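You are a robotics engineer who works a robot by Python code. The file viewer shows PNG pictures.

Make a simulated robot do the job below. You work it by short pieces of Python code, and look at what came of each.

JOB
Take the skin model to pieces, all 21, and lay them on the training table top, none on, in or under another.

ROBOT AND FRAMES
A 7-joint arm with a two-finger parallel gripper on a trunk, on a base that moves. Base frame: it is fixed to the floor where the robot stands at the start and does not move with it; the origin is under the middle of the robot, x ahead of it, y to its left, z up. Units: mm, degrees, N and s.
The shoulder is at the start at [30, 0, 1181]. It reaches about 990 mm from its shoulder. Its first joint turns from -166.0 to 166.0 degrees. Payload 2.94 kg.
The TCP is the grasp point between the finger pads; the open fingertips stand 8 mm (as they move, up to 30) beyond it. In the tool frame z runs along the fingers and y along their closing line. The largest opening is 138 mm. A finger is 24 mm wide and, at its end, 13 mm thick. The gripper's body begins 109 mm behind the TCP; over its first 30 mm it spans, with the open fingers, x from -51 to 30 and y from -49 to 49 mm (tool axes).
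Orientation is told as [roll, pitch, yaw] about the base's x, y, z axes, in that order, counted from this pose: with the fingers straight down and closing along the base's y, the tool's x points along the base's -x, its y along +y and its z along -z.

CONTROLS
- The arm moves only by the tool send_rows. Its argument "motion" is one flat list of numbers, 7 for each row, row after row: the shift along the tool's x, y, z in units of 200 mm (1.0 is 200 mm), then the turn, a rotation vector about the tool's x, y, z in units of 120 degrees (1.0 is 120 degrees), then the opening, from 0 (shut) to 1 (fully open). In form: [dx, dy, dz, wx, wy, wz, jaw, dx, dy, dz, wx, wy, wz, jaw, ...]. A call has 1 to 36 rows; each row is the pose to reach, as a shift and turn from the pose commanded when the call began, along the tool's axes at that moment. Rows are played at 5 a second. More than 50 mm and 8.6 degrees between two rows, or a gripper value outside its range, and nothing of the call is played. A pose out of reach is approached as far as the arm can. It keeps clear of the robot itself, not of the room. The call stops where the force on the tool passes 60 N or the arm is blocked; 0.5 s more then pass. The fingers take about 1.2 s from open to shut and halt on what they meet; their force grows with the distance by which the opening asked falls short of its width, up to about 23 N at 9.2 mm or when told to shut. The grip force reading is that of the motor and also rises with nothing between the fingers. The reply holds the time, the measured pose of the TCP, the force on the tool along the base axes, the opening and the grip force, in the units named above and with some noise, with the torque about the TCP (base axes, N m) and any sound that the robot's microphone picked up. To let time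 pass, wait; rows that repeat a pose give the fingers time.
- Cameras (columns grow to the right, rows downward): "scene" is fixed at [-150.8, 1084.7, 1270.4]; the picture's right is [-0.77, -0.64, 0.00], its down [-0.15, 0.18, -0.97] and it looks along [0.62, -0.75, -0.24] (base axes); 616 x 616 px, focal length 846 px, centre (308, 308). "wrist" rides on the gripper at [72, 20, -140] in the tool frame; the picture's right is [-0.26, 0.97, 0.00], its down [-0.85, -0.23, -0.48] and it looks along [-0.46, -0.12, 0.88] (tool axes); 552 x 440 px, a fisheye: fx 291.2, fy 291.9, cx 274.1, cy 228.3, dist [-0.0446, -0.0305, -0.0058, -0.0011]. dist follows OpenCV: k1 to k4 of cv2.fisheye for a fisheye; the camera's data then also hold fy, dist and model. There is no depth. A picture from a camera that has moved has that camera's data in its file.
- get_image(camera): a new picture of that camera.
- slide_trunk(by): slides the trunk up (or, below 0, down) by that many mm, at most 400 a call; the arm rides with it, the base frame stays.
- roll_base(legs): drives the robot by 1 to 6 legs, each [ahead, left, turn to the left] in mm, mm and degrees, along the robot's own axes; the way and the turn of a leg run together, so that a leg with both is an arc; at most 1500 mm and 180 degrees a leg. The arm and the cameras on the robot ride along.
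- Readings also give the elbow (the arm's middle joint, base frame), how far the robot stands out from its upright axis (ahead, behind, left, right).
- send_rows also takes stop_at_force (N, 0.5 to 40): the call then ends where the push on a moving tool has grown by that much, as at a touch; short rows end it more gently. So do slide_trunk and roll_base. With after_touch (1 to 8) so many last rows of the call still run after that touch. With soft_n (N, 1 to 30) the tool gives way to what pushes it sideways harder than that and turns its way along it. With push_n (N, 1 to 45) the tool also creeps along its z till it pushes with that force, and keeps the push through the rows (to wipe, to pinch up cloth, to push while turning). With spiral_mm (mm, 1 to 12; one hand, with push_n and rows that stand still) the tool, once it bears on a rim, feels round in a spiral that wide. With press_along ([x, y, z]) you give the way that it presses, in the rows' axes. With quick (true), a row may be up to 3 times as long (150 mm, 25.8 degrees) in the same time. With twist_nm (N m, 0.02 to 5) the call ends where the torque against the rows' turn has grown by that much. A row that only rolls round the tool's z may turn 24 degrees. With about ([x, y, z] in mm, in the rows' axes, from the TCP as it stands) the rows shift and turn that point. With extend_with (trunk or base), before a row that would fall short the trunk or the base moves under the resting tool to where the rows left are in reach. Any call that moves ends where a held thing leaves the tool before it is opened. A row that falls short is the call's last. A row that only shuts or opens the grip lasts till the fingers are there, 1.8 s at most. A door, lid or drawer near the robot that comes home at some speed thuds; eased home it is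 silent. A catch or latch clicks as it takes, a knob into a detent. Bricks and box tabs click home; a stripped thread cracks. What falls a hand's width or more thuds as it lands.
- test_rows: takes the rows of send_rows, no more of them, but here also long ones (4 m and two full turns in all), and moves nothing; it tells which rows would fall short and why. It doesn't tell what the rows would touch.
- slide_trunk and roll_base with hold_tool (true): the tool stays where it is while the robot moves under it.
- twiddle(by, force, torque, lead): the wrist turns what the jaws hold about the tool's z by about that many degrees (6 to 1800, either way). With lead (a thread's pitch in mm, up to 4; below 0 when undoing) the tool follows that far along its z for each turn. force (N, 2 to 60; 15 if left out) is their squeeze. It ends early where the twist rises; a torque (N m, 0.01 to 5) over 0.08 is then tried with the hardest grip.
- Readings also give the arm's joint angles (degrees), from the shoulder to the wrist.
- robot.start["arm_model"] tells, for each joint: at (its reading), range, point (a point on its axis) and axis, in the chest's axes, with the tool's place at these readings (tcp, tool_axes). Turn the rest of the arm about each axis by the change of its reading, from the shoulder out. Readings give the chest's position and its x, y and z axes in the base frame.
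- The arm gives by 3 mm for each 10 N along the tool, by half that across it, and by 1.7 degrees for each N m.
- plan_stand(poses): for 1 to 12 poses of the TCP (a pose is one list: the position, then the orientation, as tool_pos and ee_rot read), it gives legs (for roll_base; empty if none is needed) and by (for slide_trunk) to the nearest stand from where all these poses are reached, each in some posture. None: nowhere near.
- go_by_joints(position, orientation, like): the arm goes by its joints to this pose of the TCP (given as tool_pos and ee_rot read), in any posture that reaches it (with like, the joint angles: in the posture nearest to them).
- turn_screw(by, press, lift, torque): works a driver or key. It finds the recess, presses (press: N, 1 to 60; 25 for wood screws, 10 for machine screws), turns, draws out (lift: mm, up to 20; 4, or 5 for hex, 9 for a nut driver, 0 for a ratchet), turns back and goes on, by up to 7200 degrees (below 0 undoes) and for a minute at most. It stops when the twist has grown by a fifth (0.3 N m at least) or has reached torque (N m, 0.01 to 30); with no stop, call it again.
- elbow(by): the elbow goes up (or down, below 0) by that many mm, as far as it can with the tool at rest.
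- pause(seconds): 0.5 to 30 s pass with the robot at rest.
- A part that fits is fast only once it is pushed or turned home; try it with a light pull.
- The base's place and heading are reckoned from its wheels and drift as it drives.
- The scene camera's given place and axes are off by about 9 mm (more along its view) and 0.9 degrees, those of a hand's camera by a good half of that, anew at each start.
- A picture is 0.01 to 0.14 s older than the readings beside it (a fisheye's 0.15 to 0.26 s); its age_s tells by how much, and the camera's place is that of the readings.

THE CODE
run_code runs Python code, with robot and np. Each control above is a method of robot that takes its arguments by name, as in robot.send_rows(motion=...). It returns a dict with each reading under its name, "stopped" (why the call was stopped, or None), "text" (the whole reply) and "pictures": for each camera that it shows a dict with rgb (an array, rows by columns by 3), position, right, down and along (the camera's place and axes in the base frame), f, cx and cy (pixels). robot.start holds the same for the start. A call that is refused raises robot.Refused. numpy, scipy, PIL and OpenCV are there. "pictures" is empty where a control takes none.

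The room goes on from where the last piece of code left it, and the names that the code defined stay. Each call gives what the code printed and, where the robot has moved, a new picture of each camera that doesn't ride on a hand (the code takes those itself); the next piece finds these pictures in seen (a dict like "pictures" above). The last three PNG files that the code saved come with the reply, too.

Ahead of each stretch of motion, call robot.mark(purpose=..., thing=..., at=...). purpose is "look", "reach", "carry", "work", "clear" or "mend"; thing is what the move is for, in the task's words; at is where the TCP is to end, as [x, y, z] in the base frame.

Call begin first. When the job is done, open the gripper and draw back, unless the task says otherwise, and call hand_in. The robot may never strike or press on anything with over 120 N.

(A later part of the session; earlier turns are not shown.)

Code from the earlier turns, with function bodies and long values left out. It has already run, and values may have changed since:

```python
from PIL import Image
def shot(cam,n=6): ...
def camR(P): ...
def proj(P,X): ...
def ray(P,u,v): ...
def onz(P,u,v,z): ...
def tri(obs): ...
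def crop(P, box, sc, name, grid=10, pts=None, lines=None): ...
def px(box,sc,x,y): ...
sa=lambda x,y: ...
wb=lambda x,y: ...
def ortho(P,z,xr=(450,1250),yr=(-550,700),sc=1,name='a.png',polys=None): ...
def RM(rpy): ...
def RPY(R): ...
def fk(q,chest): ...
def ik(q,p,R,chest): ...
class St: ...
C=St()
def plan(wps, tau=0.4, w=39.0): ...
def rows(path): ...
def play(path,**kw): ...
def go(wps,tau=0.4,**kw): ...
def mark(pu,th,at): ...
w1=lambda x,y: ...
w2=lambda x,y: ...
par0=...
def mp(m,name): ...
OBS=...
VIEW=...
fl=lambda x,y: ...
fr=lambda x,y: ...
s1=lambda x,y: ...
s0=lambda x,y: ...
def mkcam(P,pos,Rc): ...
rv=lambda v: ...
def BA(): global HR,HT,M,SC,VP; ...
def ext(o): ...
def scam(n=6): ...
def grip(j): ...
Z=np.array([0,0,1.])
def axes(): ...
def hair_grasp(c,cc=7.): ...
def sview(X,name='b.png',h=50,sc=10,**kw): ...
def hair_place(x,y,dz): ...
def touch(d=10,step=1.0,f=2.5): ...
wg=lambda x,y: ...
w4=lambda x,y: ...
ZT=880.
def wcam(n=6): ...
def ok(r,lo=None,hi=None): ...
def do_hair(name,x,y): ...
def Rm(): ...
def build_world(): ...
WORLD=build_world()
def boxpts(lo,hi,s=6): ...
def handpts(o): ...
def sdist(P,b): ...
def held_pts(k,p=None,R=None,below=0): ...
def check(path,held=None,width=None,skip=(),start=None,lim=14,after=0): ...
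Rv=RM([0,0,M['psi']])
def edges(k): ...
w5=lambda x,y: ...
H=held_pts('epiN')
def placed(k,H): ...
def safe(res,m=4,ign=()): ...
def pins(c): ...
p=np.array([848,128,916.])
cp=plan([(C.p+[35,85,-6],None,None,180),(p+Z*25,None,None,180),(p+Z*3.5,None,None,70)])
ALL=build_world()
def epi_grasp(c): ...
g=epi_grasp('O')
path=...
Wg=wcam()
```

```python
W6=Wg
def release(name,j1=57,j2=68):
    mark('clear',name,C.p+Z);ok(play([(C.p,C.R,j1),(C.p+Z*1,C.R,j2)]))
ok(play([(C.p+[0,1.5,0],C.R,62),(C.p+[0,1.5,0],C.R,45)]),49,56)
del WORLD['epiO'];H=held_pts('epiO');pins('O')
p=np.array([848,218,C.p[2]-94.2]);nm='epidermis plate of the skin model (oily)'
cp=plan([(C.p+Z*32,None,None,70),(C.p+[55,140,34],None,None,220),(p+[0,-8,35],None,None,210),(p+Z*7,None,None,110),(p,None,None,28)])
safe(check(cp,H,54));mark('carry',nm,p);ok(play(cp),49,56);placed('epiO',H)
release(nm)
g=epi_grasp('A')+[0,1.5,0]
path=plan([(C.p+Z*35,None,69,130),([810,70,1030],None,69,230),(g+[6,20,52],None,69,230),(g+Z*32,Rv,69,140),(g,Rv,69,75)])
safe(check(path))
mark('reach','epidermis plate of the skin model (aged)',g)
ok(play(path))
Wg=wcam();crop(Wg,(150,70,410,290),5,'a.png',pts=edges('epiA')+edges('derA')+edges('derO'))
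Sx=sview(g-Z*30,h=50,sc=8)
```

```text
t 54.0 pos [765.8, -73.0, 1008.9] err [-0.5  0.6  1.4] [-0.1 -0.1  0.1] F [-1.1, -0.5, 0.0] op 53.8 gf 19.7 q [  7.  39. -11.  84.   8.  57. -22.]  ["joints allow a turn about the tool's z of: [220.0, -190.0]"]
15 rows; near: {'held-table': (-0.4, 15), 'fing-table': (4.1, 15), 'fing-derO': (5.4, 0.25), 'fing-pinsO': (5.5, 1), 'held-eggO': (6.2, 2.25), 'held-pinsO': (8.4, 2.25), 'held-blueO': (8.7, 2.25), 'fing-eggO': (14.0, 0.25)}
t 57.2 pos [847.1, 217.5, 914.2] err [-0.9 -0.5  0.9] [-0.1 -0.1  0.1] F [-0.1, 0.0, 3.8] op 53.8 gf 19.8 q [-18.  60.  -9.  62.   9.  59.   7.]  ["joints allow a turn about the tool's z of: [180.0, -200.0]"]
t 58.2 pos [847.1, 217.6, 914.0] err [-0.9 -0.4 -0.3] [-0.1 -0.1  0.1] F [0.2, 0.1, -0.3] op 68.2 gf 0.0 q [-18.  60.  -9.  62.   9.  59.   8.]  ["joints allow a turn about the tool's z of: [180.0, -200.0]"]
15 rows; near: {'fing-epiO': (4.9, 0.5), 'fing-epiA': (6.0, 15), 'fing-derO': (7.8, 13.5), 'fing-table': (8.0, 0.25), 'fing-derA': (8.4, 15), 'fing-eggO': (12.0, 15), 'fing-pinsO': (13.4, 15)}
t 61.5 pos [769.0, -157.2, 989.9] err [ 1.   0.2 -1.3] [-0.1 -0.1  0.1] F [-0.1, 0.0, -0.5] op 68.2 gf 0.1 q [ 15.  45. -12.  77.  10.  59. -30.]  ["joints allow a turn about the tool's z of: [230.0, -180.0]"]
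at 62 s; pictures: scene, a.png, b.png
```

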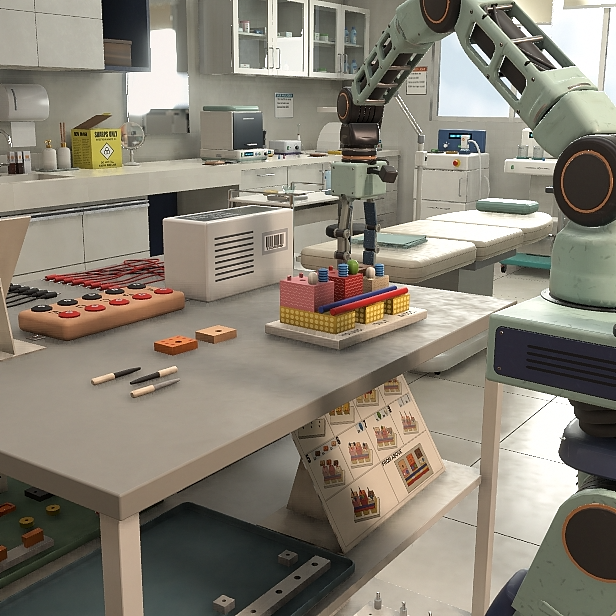

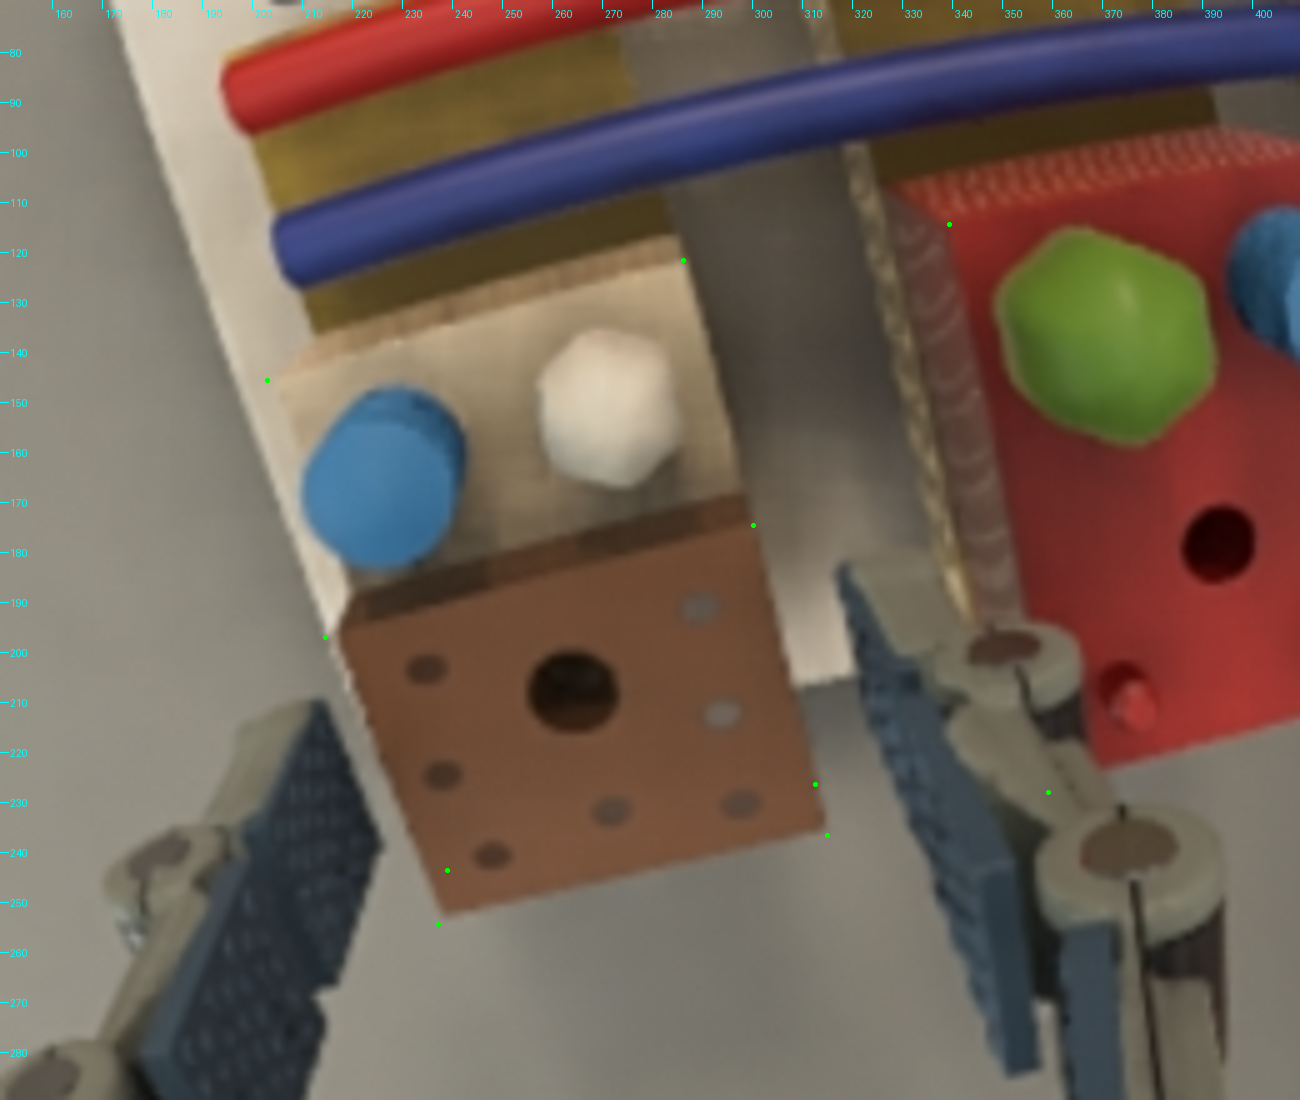

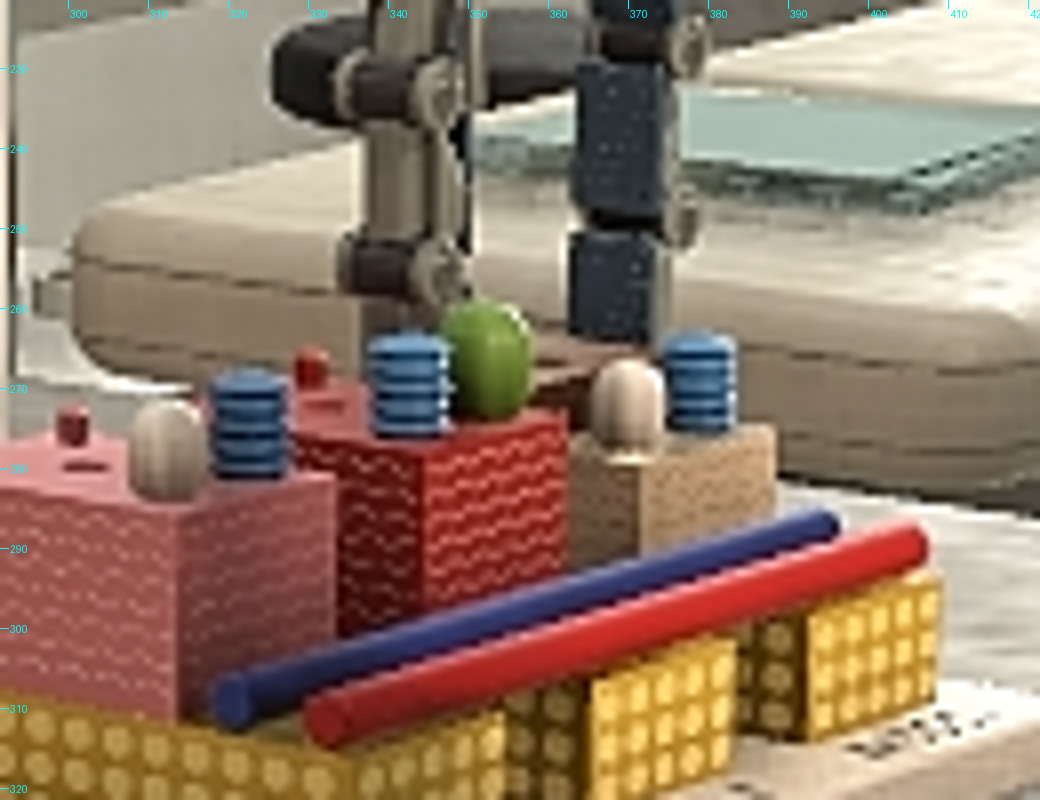

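```python
W7=Wg
ok(grip(45),49,56)
del WORLD['epiA'];H=held_pts('epiA');pins('A')
p=np.array([785,-277,C.p[2]-77]);nm='epidermis plate of the skin model (aged)'
cp=plan([(C.p+Z*30,None,None,70),(p+[-3,25,98],None,None,190),(p+Z*45,None,None,170),(p+Z*7,None,None,110),(p,None,None,28)])
safe(check(cp,H,54));mark('carry',nm,p);ok(play(cp),49,56);placed('epiA',H)
release(nm)
def gland_grasp(k,th=65,a0=9,cl=2.8,wd=17):
    ex,ey=axes();R=RM([0,th,90+M['psi']])
    tip=mp(M,k+'_b')+Z*(cl+12*np.sin(np.radians(th)))-ey*a0
    return tip-R[:,2]*ext(wd),R
g,Rg=gland_grasp('eggN')
path=plan([(C.p+Z*45,None,69,140),([770,-250,1030],RM([0,5,14]),60,200),([745,-90,1075],RM([0,32,55]),45,230),(g+[0,14,48],RM([0,60,87]),33,200),(g+[0,6,22],Rg,33,110),(g,Rg,33,60)])
safe(check(path),1.5);print(robot.test_rows(motion=rows(path))['text'])
for q,R,j in path: print(q.round(0),RPY(R).round(0))
```

```text
t 62.5 pos [769.0, -157.5, 990.1] err [ 1.  -0.1 -1.1] [-0.1 -0.1  0.1] F [0.0, -1.6, 0.0] op 54.1 gf 18.6 q [ 15.  45. -12.  77.  10.  59. -30.]  ['mean force: [-0.17, -0.36, 0.32]', "joints allow a turn about the tool's z of: [230.0, -180.0]"]
12 rows; near: {'held-table': (0.5, 12), 'fing-table': (5.0, 12), 'fing-derA': (5.4, 0.25), 'fing-pinsA': (5.5, 1), 'held-pinsA': (7.8, 2.25), 'held-eggA': (7.9, 2.25), 'held-blueA': (8.4, 2.25)}
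t 65.2 pos [783.7, -277.5, 913.8] err [-1.3 -0.5 -0.4] [-0.1 -0.1  0.1] F [-0.1, 0.5, -0.8] op 54.1 gf 19.1 q [ 27.  63. -11.  55.  11.  63. -38.]  ["joints allow a turn about the tool's z of: [230.0, -150.0]"]
t 66.2 pos [783.4, -276.8, 913.6] err [-1.6  0.2 -1.6] [-0.1 -0.1  0.1] F [-0.1, 1.2, 0.7] op 67.5 gf 0.1 q [ 27.  62. -11.  55.  11.  63. -38.]  ["joints allow a turn about the tool's z of: [230.0, -150.0]"]
21 rows; near: {'fing-derN': (2.5, 21), 'fing-epiA': (4.8, 0.25), 'fing-eggN': (7.4, 18.5), 'fing-table': (8.9, 0.25), 'fing-blueN': (10.2, 21)}
every row is in reach
[ 785. -277.  922.] [0. 0. 1.]
[ 785. -277.  942.] [-0.  0.  1.]
[ 782. -271.  973.] [-0.  1.  4.]
[ 775. -258. 1006.] [-0.  3. 10.]
[ 769. -240. 1029.] [-1.  7. 16.]
[ 765. -217. 1039.] [-2. 11. 22.]
[ 761. -192. 1046.] [-2. 15. 28.]
[ 757. -167. 1053.] [-3. 19. 34.]
[ 753. -143. 1060.] [-2. 23. 41.]
[ 749. -118. 1067.] [-2. 27. 47.]
[ 746.  -93. 1072.] [-1. 32. 54.]
[ 742.  -68. 1071.] [-1. 36. 59.]
[ 738.  -42. 1066.] [-2. 41. 64.]
[ 735.  -17. 1061.] [-3. 46. 69.]
[ 731.    9. 1056.] [-3. 51. 75.]
[ 728.   33. 1051.] [-2. 56. 81.]
[ 726.   47. 1040.] [-1. 61. 87.]
[ 725.   46. 1025.] [-0. 64. 90.]
[ 725.   42. 1011.] [-0. 65. 91.]
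[ 725.   40. 1003.] [ 0. 65. 91.]
[ 725.   39. 1000.] [ 0. 65. 91.]
at 66 s; pictures: scene
```

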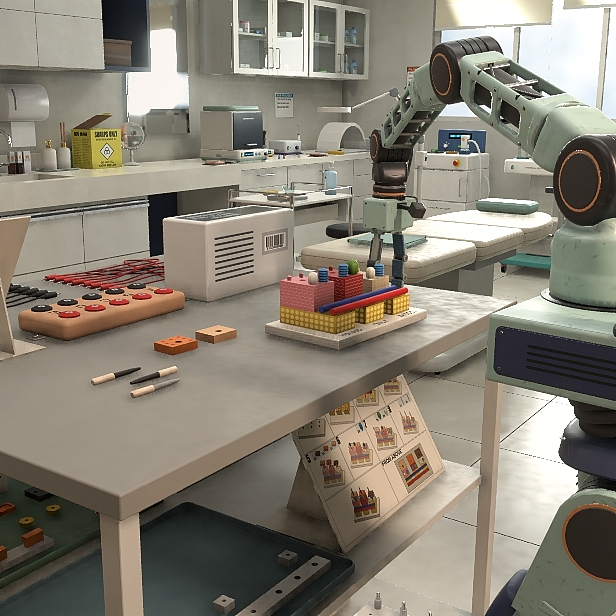

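```python
mark('reach','white gland of the skin model (young)',g)
ok(play(path))
Wg=wcam();crop(Wg,(190,130,370,310),6,'a.png',pts=edges('derN')+edges('derO')+[mp(M,'eggN_b')+Z*10,mp(M,'blueN_t'),mp(M,'blueO_t')])
Sx=sview(g-Z*10,h=50,sc=8)
```

```text
t 70.8 pos [726.5, 38.5, 1000.9] err [ 1.2 -0.7  1.2] [ 0.  -0.1 -0.1] F [-0.1, -0.5, 0.4] op 33.9 gf 0.1 q [-34.  54. -15.  90. -48.  76. -40.]  ["joints allow a turn about the tool's z of: [280.0, -140.0]"]
at 71 s; pictures: scene, a.png, b.png
```

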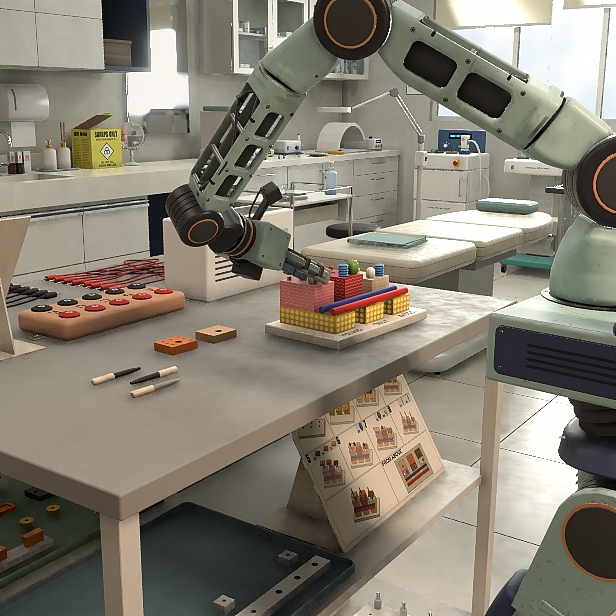

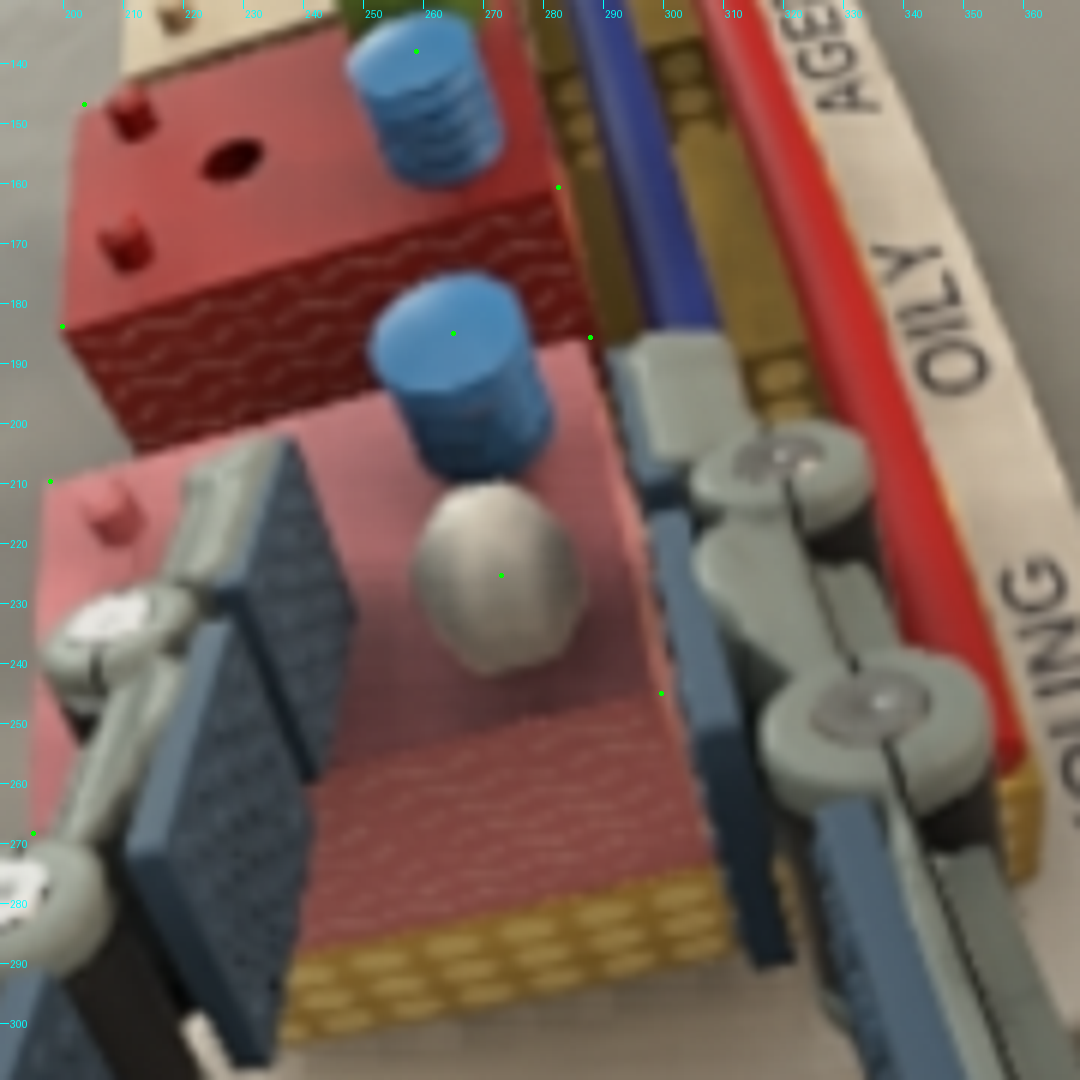

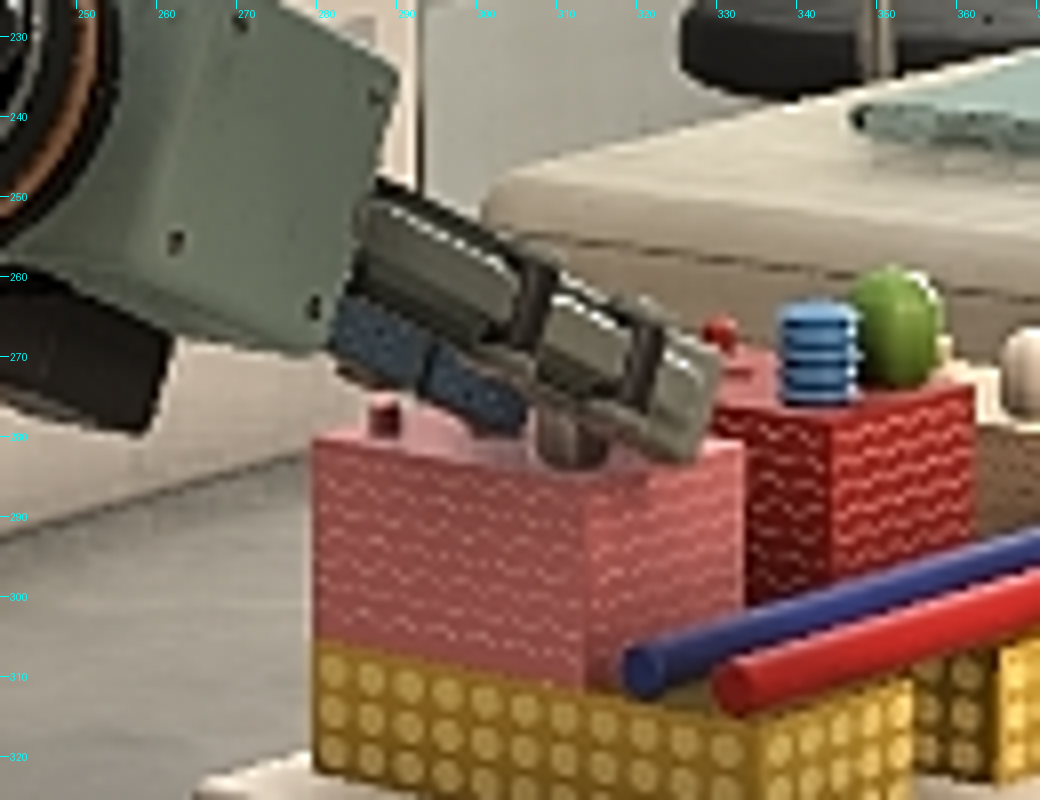

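```python
W8=Wg
q=C.p+[0,0.3,-1.3]
ok(play([(q,C.R,26),(q,C.R,9)]),13,20)
gp=(C.p.copy(),C.R.copy());del WORLD['eggN']
mark('work','white gland of the skin model (young)',C.p+Z*28)
ok(go([(C.p+Z*28,None,None,50)]),13,20)
Wg=wcam();crop(Wg,(190,130,370,310),5,'a.png')
Sx=sview(g-Z*5,h=40,sc=10,pts=[mp(M,'eggN_b')+Z*h for h in (0,8,18,28,38,48)])
```

```text
t 71.5 pos [725.5, 39.2, 999.6] err [ 0.2 -0.3  1.2] [ 0.1 -0.1  0.1] F [0.5, -0.3, 1.0] op 18.0 gf 18.3 q [-34.  54. -15.  91. -48.  75. -39.]  ["joints allow a turn about the tool's z of: [280.0, -140.0]"]
t 72.8 pos [725.0, 39.8, 1026.0] err [-0.3  0.3 -0.4] [ 0.1 -0.1  0.2] F [-0.6, -0.5, -0.3] op 18.0 gf 18.0 q [-34.  51. -15.  91. -48.  77. -42.]  ["joints allow a turn about the tool's z of: [290.0, -140.0]"]
at 73 s; pictures: scene, a.png, b.png
```

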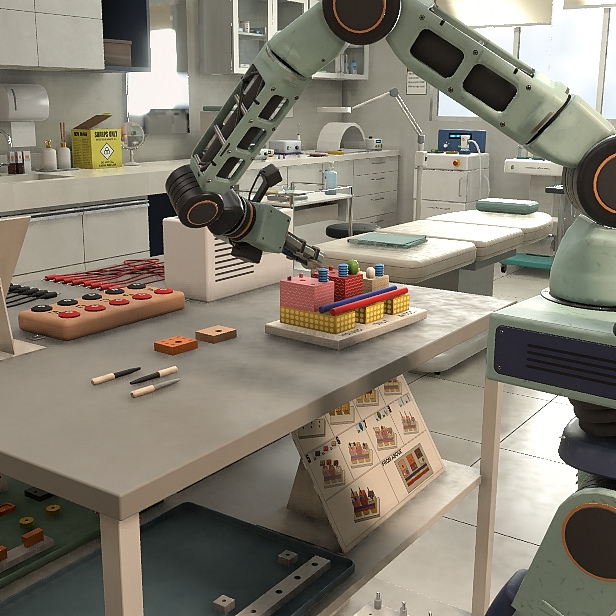

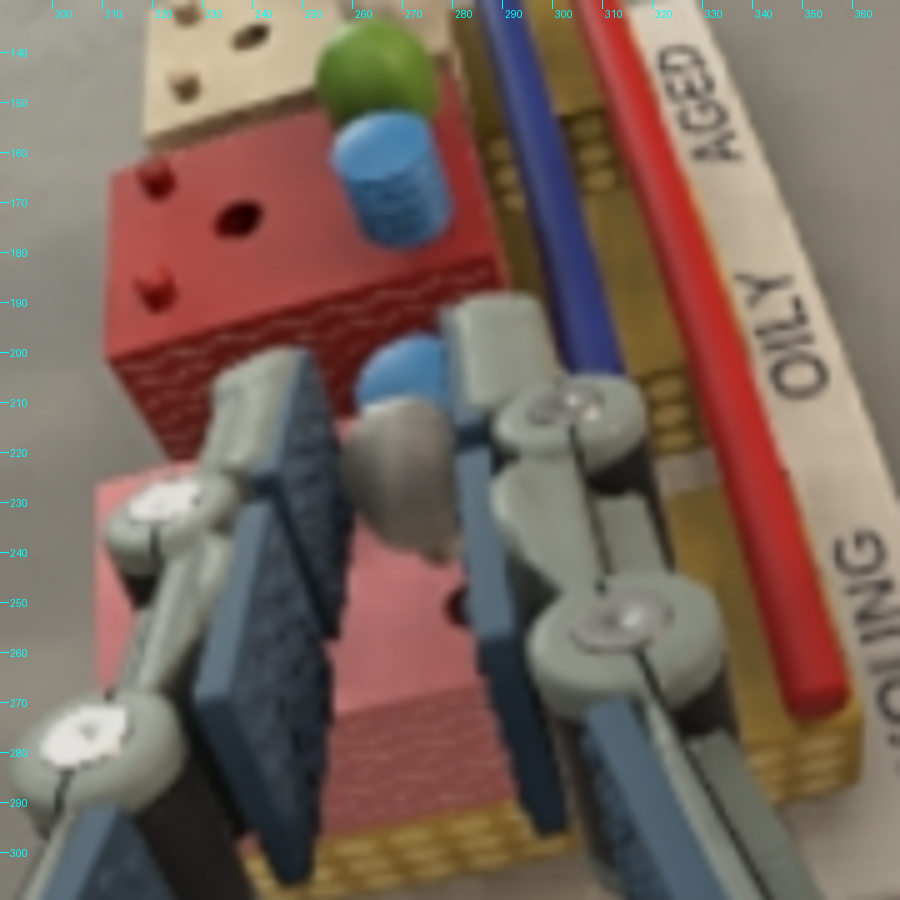

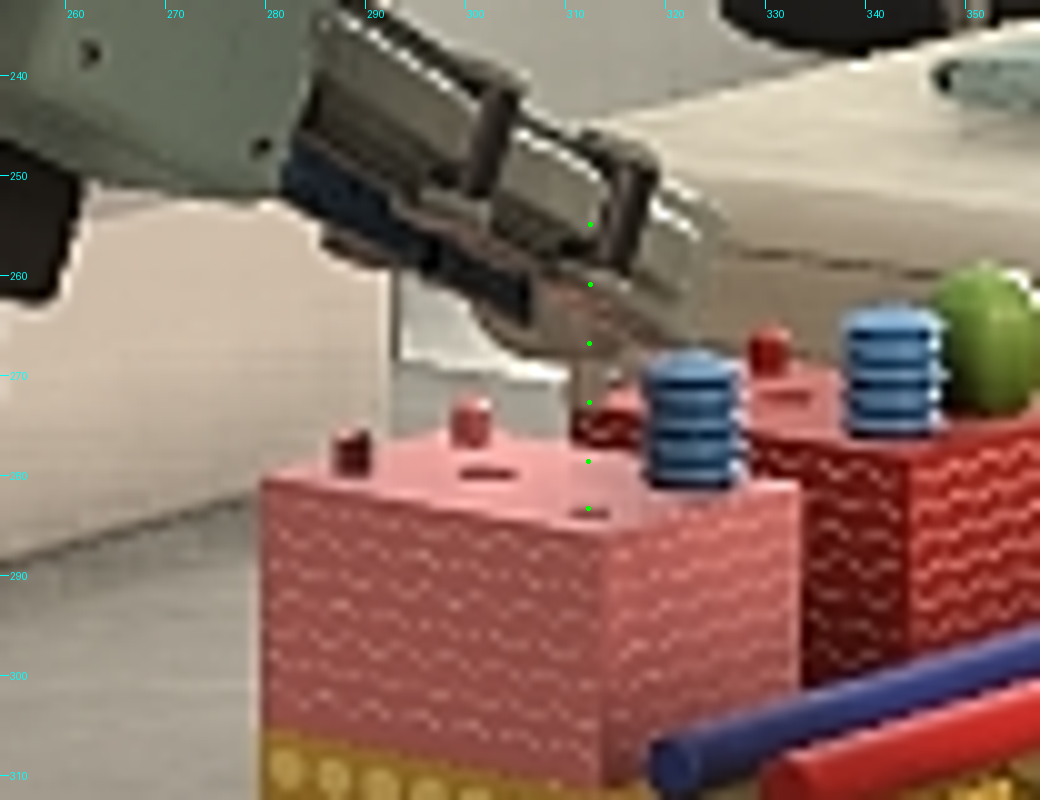

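```python
def gland_pts(k,p,R):
    b=mp(M,k+'_b');a=np.linspace(0,2*np.pi,12,endpoint=False)
    ring=lambda r,h:np.stack([r*np.cos(a),r*np.sin(a),np.full(12,h)],1)
    if k.startswith('blue'):L=[ring(8.5,h) for h in(0,10,20)]
    else:
        rr,hh=(11,13) if k=='eggO' else (9,10.5)
        L=[ring(rr*np.cos(t),hh-.5+hh*np.sin(t)) for t in np.radians([-60,-30,-15,0,15,30,60,85])]
    return (np.vstack(L+[ring(3,-12),ring(3,-6)])+b-p)@R
def lay_gland(k,nm,H,x,y,th2,wd,pre):
    R=RM([0,-th2,91]);low=min((H@R.T)[:,2].min()-.3,(R@[12,0,ext(wd)])[2]-1.2)
    c=R@H.mean(0);p=np.array([x-c[0],y-c[1],ZT-low])
    cp=plan(pre+[(p+[0,-15,42],RM([0,-th2+5,91]),None,230),(p+Z*7,R,None,110),(p,R,None,30)])
    safe(check(cp,H,wd),1.0);mark('carry',nm,p);ok(play(cp),wd-3,wd+2);placed(k,H)
    Wa=wcam(3);crop(Wa,(190,130,370,310),3,'t1.png')
    mark('clear',nm,p+Z*2)
    ok(play([(C.p+Z*.2,C.R,wd+3),(C.p+Z*.6,C.R,wd+8),(C.p+Z*2,C.R,wd+15)]))
    Wa=wcam(3);crop(Wa,(190,130,370,310),3,'t2.png')
    A=Image.new('RGB',(1080,540));A.paste(Image.open('t1.png'),(0,0));A.paste(Image.open('t2.png'),(540,0));A.save('c.png')
def reach_gland(k,nm,th,a0,cl,op,via=None):
    g,Rg=gland_grasp(k,th,a0,cl)
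    path=plan([(C.p+Z*35,None,op,120)]+(via or [])+[(g+[0,26,34],RM([0,th-4,91]),op,230),(g+[0,7,14],Rg,op,110),(g,Rg,op,55)])
    safe(check(path),1.0);mark('reach',nm,g);ok(play(path))
    Wg=wcam();crop(Wg,(190,130,370,310),5,'a.png',pts=edges('der'+k[-1])+[mp(M,k+'_b')+Z*(20 if k[0]=='b' else 10)]+[C.p+C.R@[s*12,0,ext(17)] for s in(-1,1)])
    Sx=sview([690,340,890],h=55,sc=6)
H=gland_pts('eggN',*gp)
lay_gland('eggN','white gland of the skin model (young)',H,630,405,10,18,[(C.p+[-10,45,6],RM([0,60,91]),None,180)])
reach_gland('blueN','blue gland of the skin model (young)',65,4.5,2.2,33,via=[([700,130,1020],RM([0,42,91]),33,230)])
```

```text
15 rows; near: {'fing-table': (1.2, 15), 'held-table': (2.0, 15)}
t 76.0 pos [629.8, 393.5, 910.7] err [-0.4  0.7 -1.1] [-0.1  0.1 -0.1] F [0.6, -0.5, 0.0] op 18.0 gf 18.4 q [-21.  41.  17. 103.  -5.  32. -53.]  ["joints allow a turn about the tool's z of: [280.0, -160.0]"]
t 77.4 pos [629.4, 392.3, 913.5] err [-0.8 -0.5 -0.3] [ 0.  -0.  -0.1] F [0.1, -0.5, 0.1] op 32.7 gf 0.0 q [-20.  41.  17. 103.  -5.  32. -53.]  ["joints allow a turn about the tool's z of: [280.0, -160.0]"]
16 rows; near: {'fing-derN': (1.9, 16), 'fing-table': (4.0, 0.25), 'fing-eggN': (7.1, 1.5), 'fing-blueN': (7.9, 14), 'fing-pinsN': (8.9, 16)}
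t 81.0 pos [726.4, 14.8, 1000.3] err [ 0.6 -0.9  1.2] [ 0.  -0.2  0. ] F [0.3, 0.9, -1.1] op 32.7 gf 0.1 q [-32.  53. -16.  93. -50.  73. -39.]  ["joints allow a turn about the tool's z of: [280.0, -140.0]"]
at 81 s; pictures: scene, c.png, a.png, b.png
```

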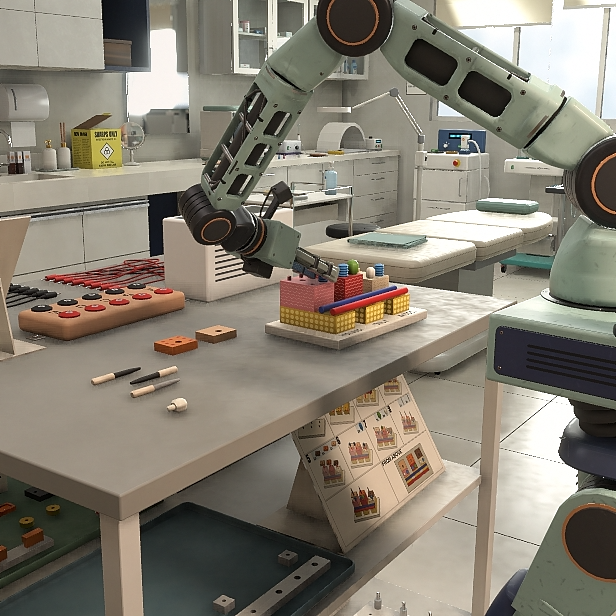

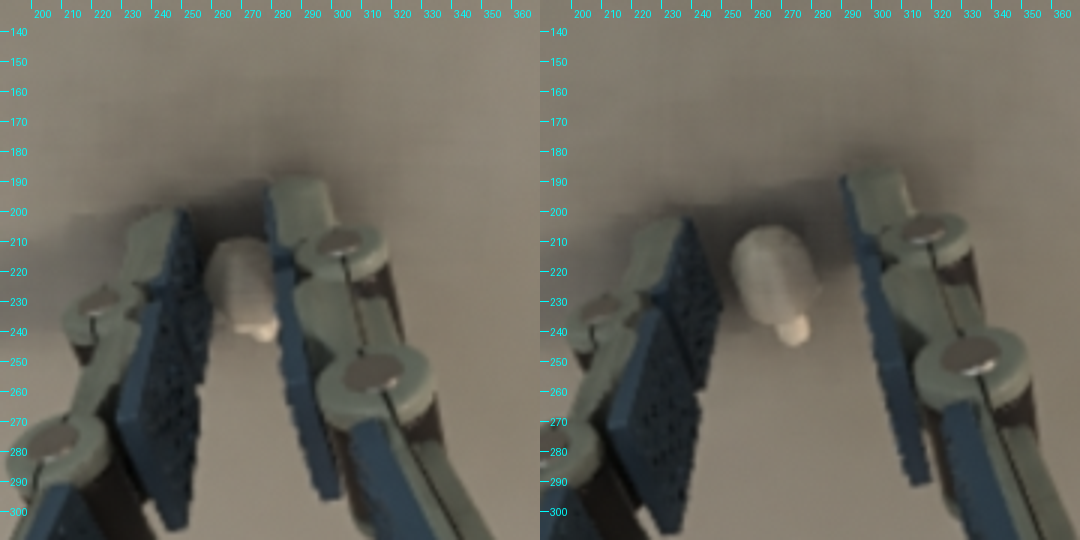

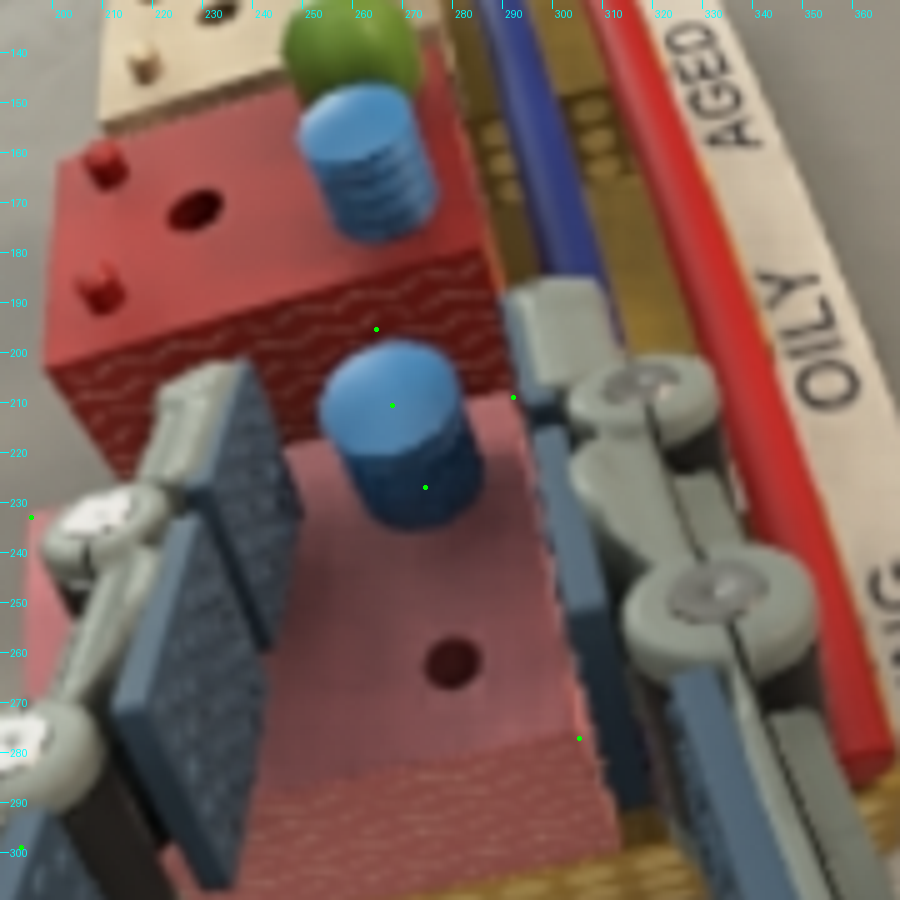

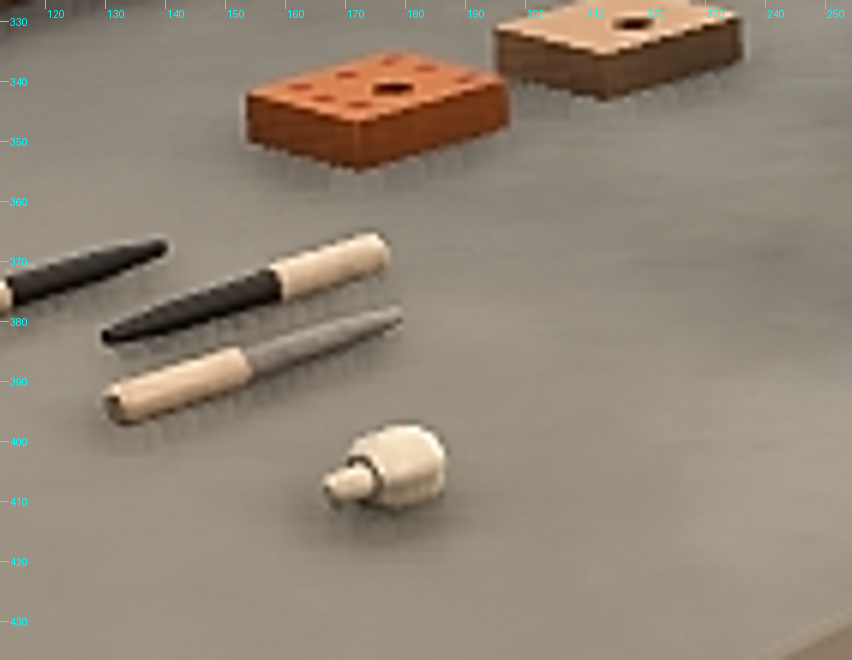

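```python
def take_gland(k,wd,d=(0,0,0)):
    if np.any(d): q=C.p+d;r=play([(q,C.R,wd+9),(q,C.R,wd-9)])
    else: r=grip(wd-9)
    ok(r,wd-3,wd+2.5);del WORLD[k];return gland_pts(k,C.p,C.R),r['opening']
H,wd=take_gland('blueN',17)
lay_gland('blueN','blue gland of the skin model (young)',H,673,405,25,wd,[(C.p+Z*32,None,None,70),(C.p+[-10,70,34],RM([0,50,91]),None,200)])
reach_gland('blueO','blue gland of the skin model (oily)',65,4.8,2.4,33,via=[([700,110,1030],RM([0,38,91]),33,230)])
```

```text
t 81.8 pos [726.5, 14.9, 1000.3] err [ 0.7 -0.8  1.2] [ 0.  -0.3  0.1] F [0.5, -0.4, 0.0] op 18.0 gf 21.9 q [-32.  53. -16.  93. -50.  73. -39.]  ['mean force: [0.43, -0.25, -0.07]', "joints allow a turn about the tool's z of: [280.0, -140.0]"]
19 rows; near: {'fing-table': (1.2, 19), 'held-table': (2.3, 19), 'fing-derN': (3.0, 0.25), 'held-derN': (4.2, 2.25), 'fing-eggN': (12.0, 19)}
t 85.9 pos [672.7, 381.9, 911.2] err [-0.7 -0.2 -1.3] [ 0.  0. -0.] F [-0.6, 0.7, 0.1] op 18.0 gf 22.1 q [ -2.  46.  28. 103.   9.  26. -77.]  ["joints allow a turn about the tool's z of: [290.0, -150.0]"]
t 87.2 pos [672.7, 381.9, 913.2] err [-0.7 -0.2 -1.3] [ 0.  0. -0.] F [-0.3, 0.0, 0.8] op 32.7 gf 0.1 q [ -2.  46.  28. 103.   9.  26. -77.]  ["joints allow a turn about the tool's z of: [290.0, -150.0]"]
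18 rows; near: {'fing-derO': (2.1, 18), 'fing-table': (4.1, 0.25), 'fing-eggN': (4.5, 1), 'fing-blueN': (7.6, 1.5), 'fing-blueO': (7.9, 16), 'fing-hairA': (8.1, 0.5), 'fing-eggO': (8.5, 18)}
t 91.1 pos [728.3, -42.5, 998.3] err [ 1.4 -2.1 -1. ] [ 0.3  0.1 -0.2] F [-0.7, 0.3, 1.0] op 32.7 gf 0.0 q [-28.  51. -18.  96. -53.  68. -39.]  ["joints allow a turn about the tool's z of: [290.0, -140.0]"]
at 91 s; pictures: scene, c.png, a.png, b.png
```

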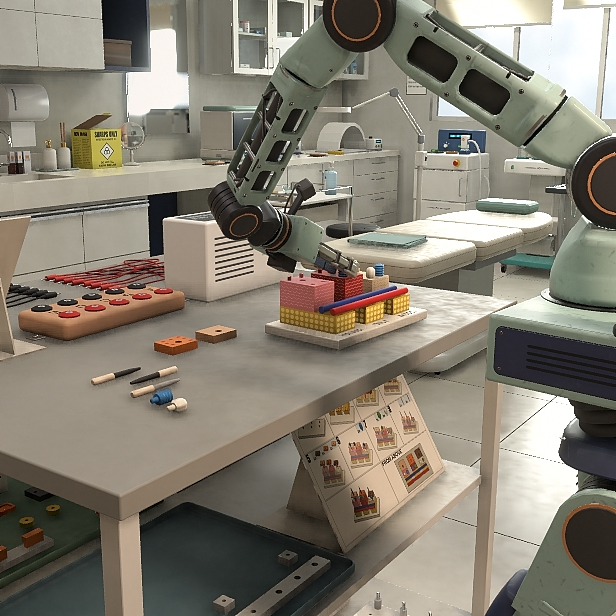

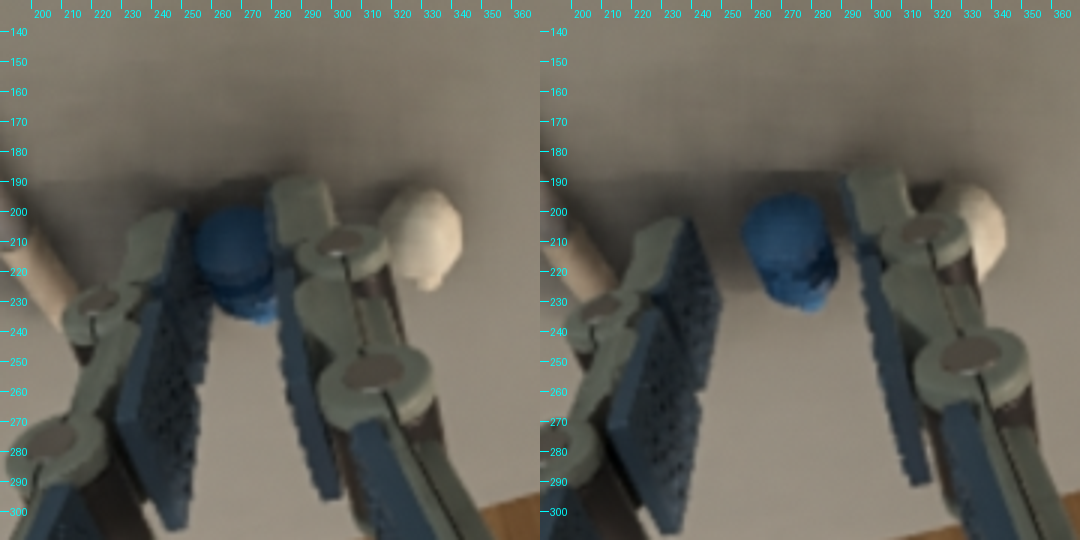

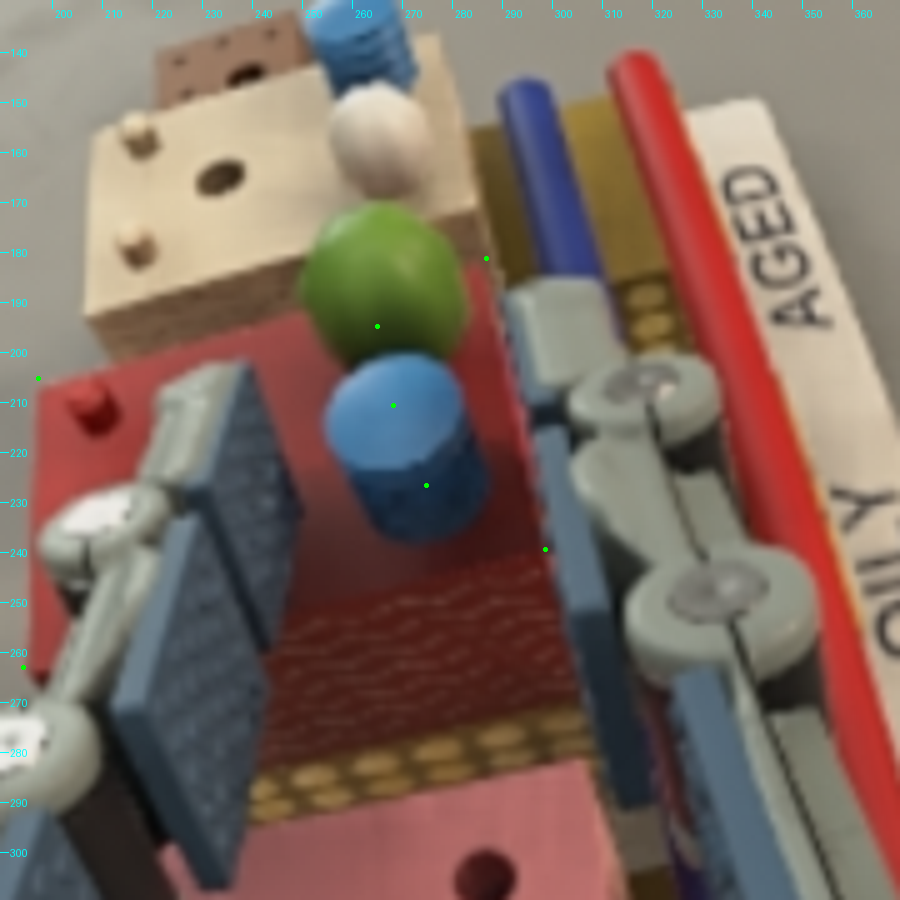

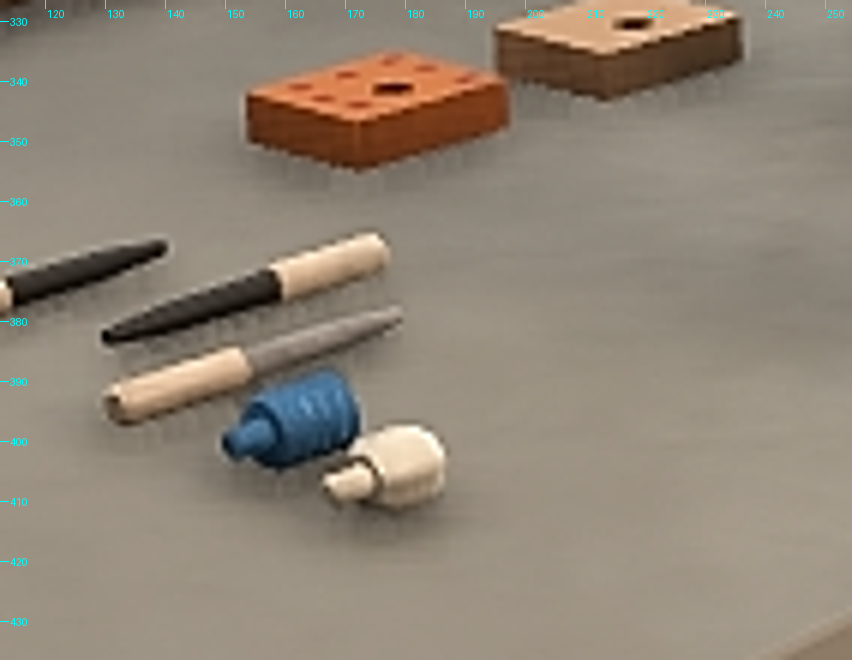

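```python
H,wd=take_gland('blueO',18,d=np.array([-.3,1.0,0]))
lay_gland('blueO','blue gland of the skin model (oily)',H,673,345,25,wd,[(C.p+Z*33,None,None,70),(C.p+[-14,120,42],RM([0,42,91]),None,210)])
reach_gland('eggO','green gland of the skin model (oily)',65,7,2.4,37,via=[([700,90,1036],RM([0,38,91]),37,230)])
```

```text
t 92.0 pos [726.6, -40.7, 998.6] err [ 0.  -1.3 -0.7] [-0.1 -0.3  0. ] F [-0.7, -0.1, 0.3] op 17.9 gf 19.4 q [-28.  52. -18.  96. -54.  68. -39.]  ["joints allow a turn about the tool's z of: [290.0, -140.0]"]
19 rows; near: {'fing-table': (1.2, 19), 'held-table': (1.6, 19), 'fing-derO': (3.2, 0.25), 'held-derO': (4.4, 2.25), 'fing-eggO': (8.1, 1), 'held-eggO': (9.3, 2.25)}
t 96.1 pos [673.1, 321.5, 911.9] err [-0.  -0.4 -0.6] [-0.   0.2  0.2] F [-1.0, -0.9, -0.4] op 17.9 gf 20.0 q [  6.  44.  28. 107.  11.  27. -86.]  ["joints allow a turn about the tool's z of: [300.0, -150.0]"]
t 97.0 pos [672.4, 321.8, 914.1] err [-0.7 -0.1 -0.4] [-0.1  0.1  0.1] F [-0.4, 0.0, 0.8] op 32.6 gf 0.0 q [  6.  43.  28. 108.  11.  27. -86.]  ["joints allow a turn about the tool's z of: [300.0, -150.0]"]
18 rows; near: {'fing-derO': (2.1, 18), 'fing-table': (4.1, 0.25), 'fing-pinsO': (7.1, 18), 'fing-eggO': (7.3, 15), 'fing-blueO': (7.4, 0.25), 'fing-hairA': (8.2, 1)}
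t 101.0 pos [728.3, -71.2, 998.3] err [ 0.9 -0.5 -1. ] [ 0.1 -0.  -0.1] F [0.0, -1.6, 0.8] op 36.9 gf 0.2 q [-26.  51. -19.  98. -56.  65. -39.]  ["joints allow a turn about the tool's z of: [290.0, -140.0]"]
at 101 s; pictures: scene, c.png, a.png, b.png
```

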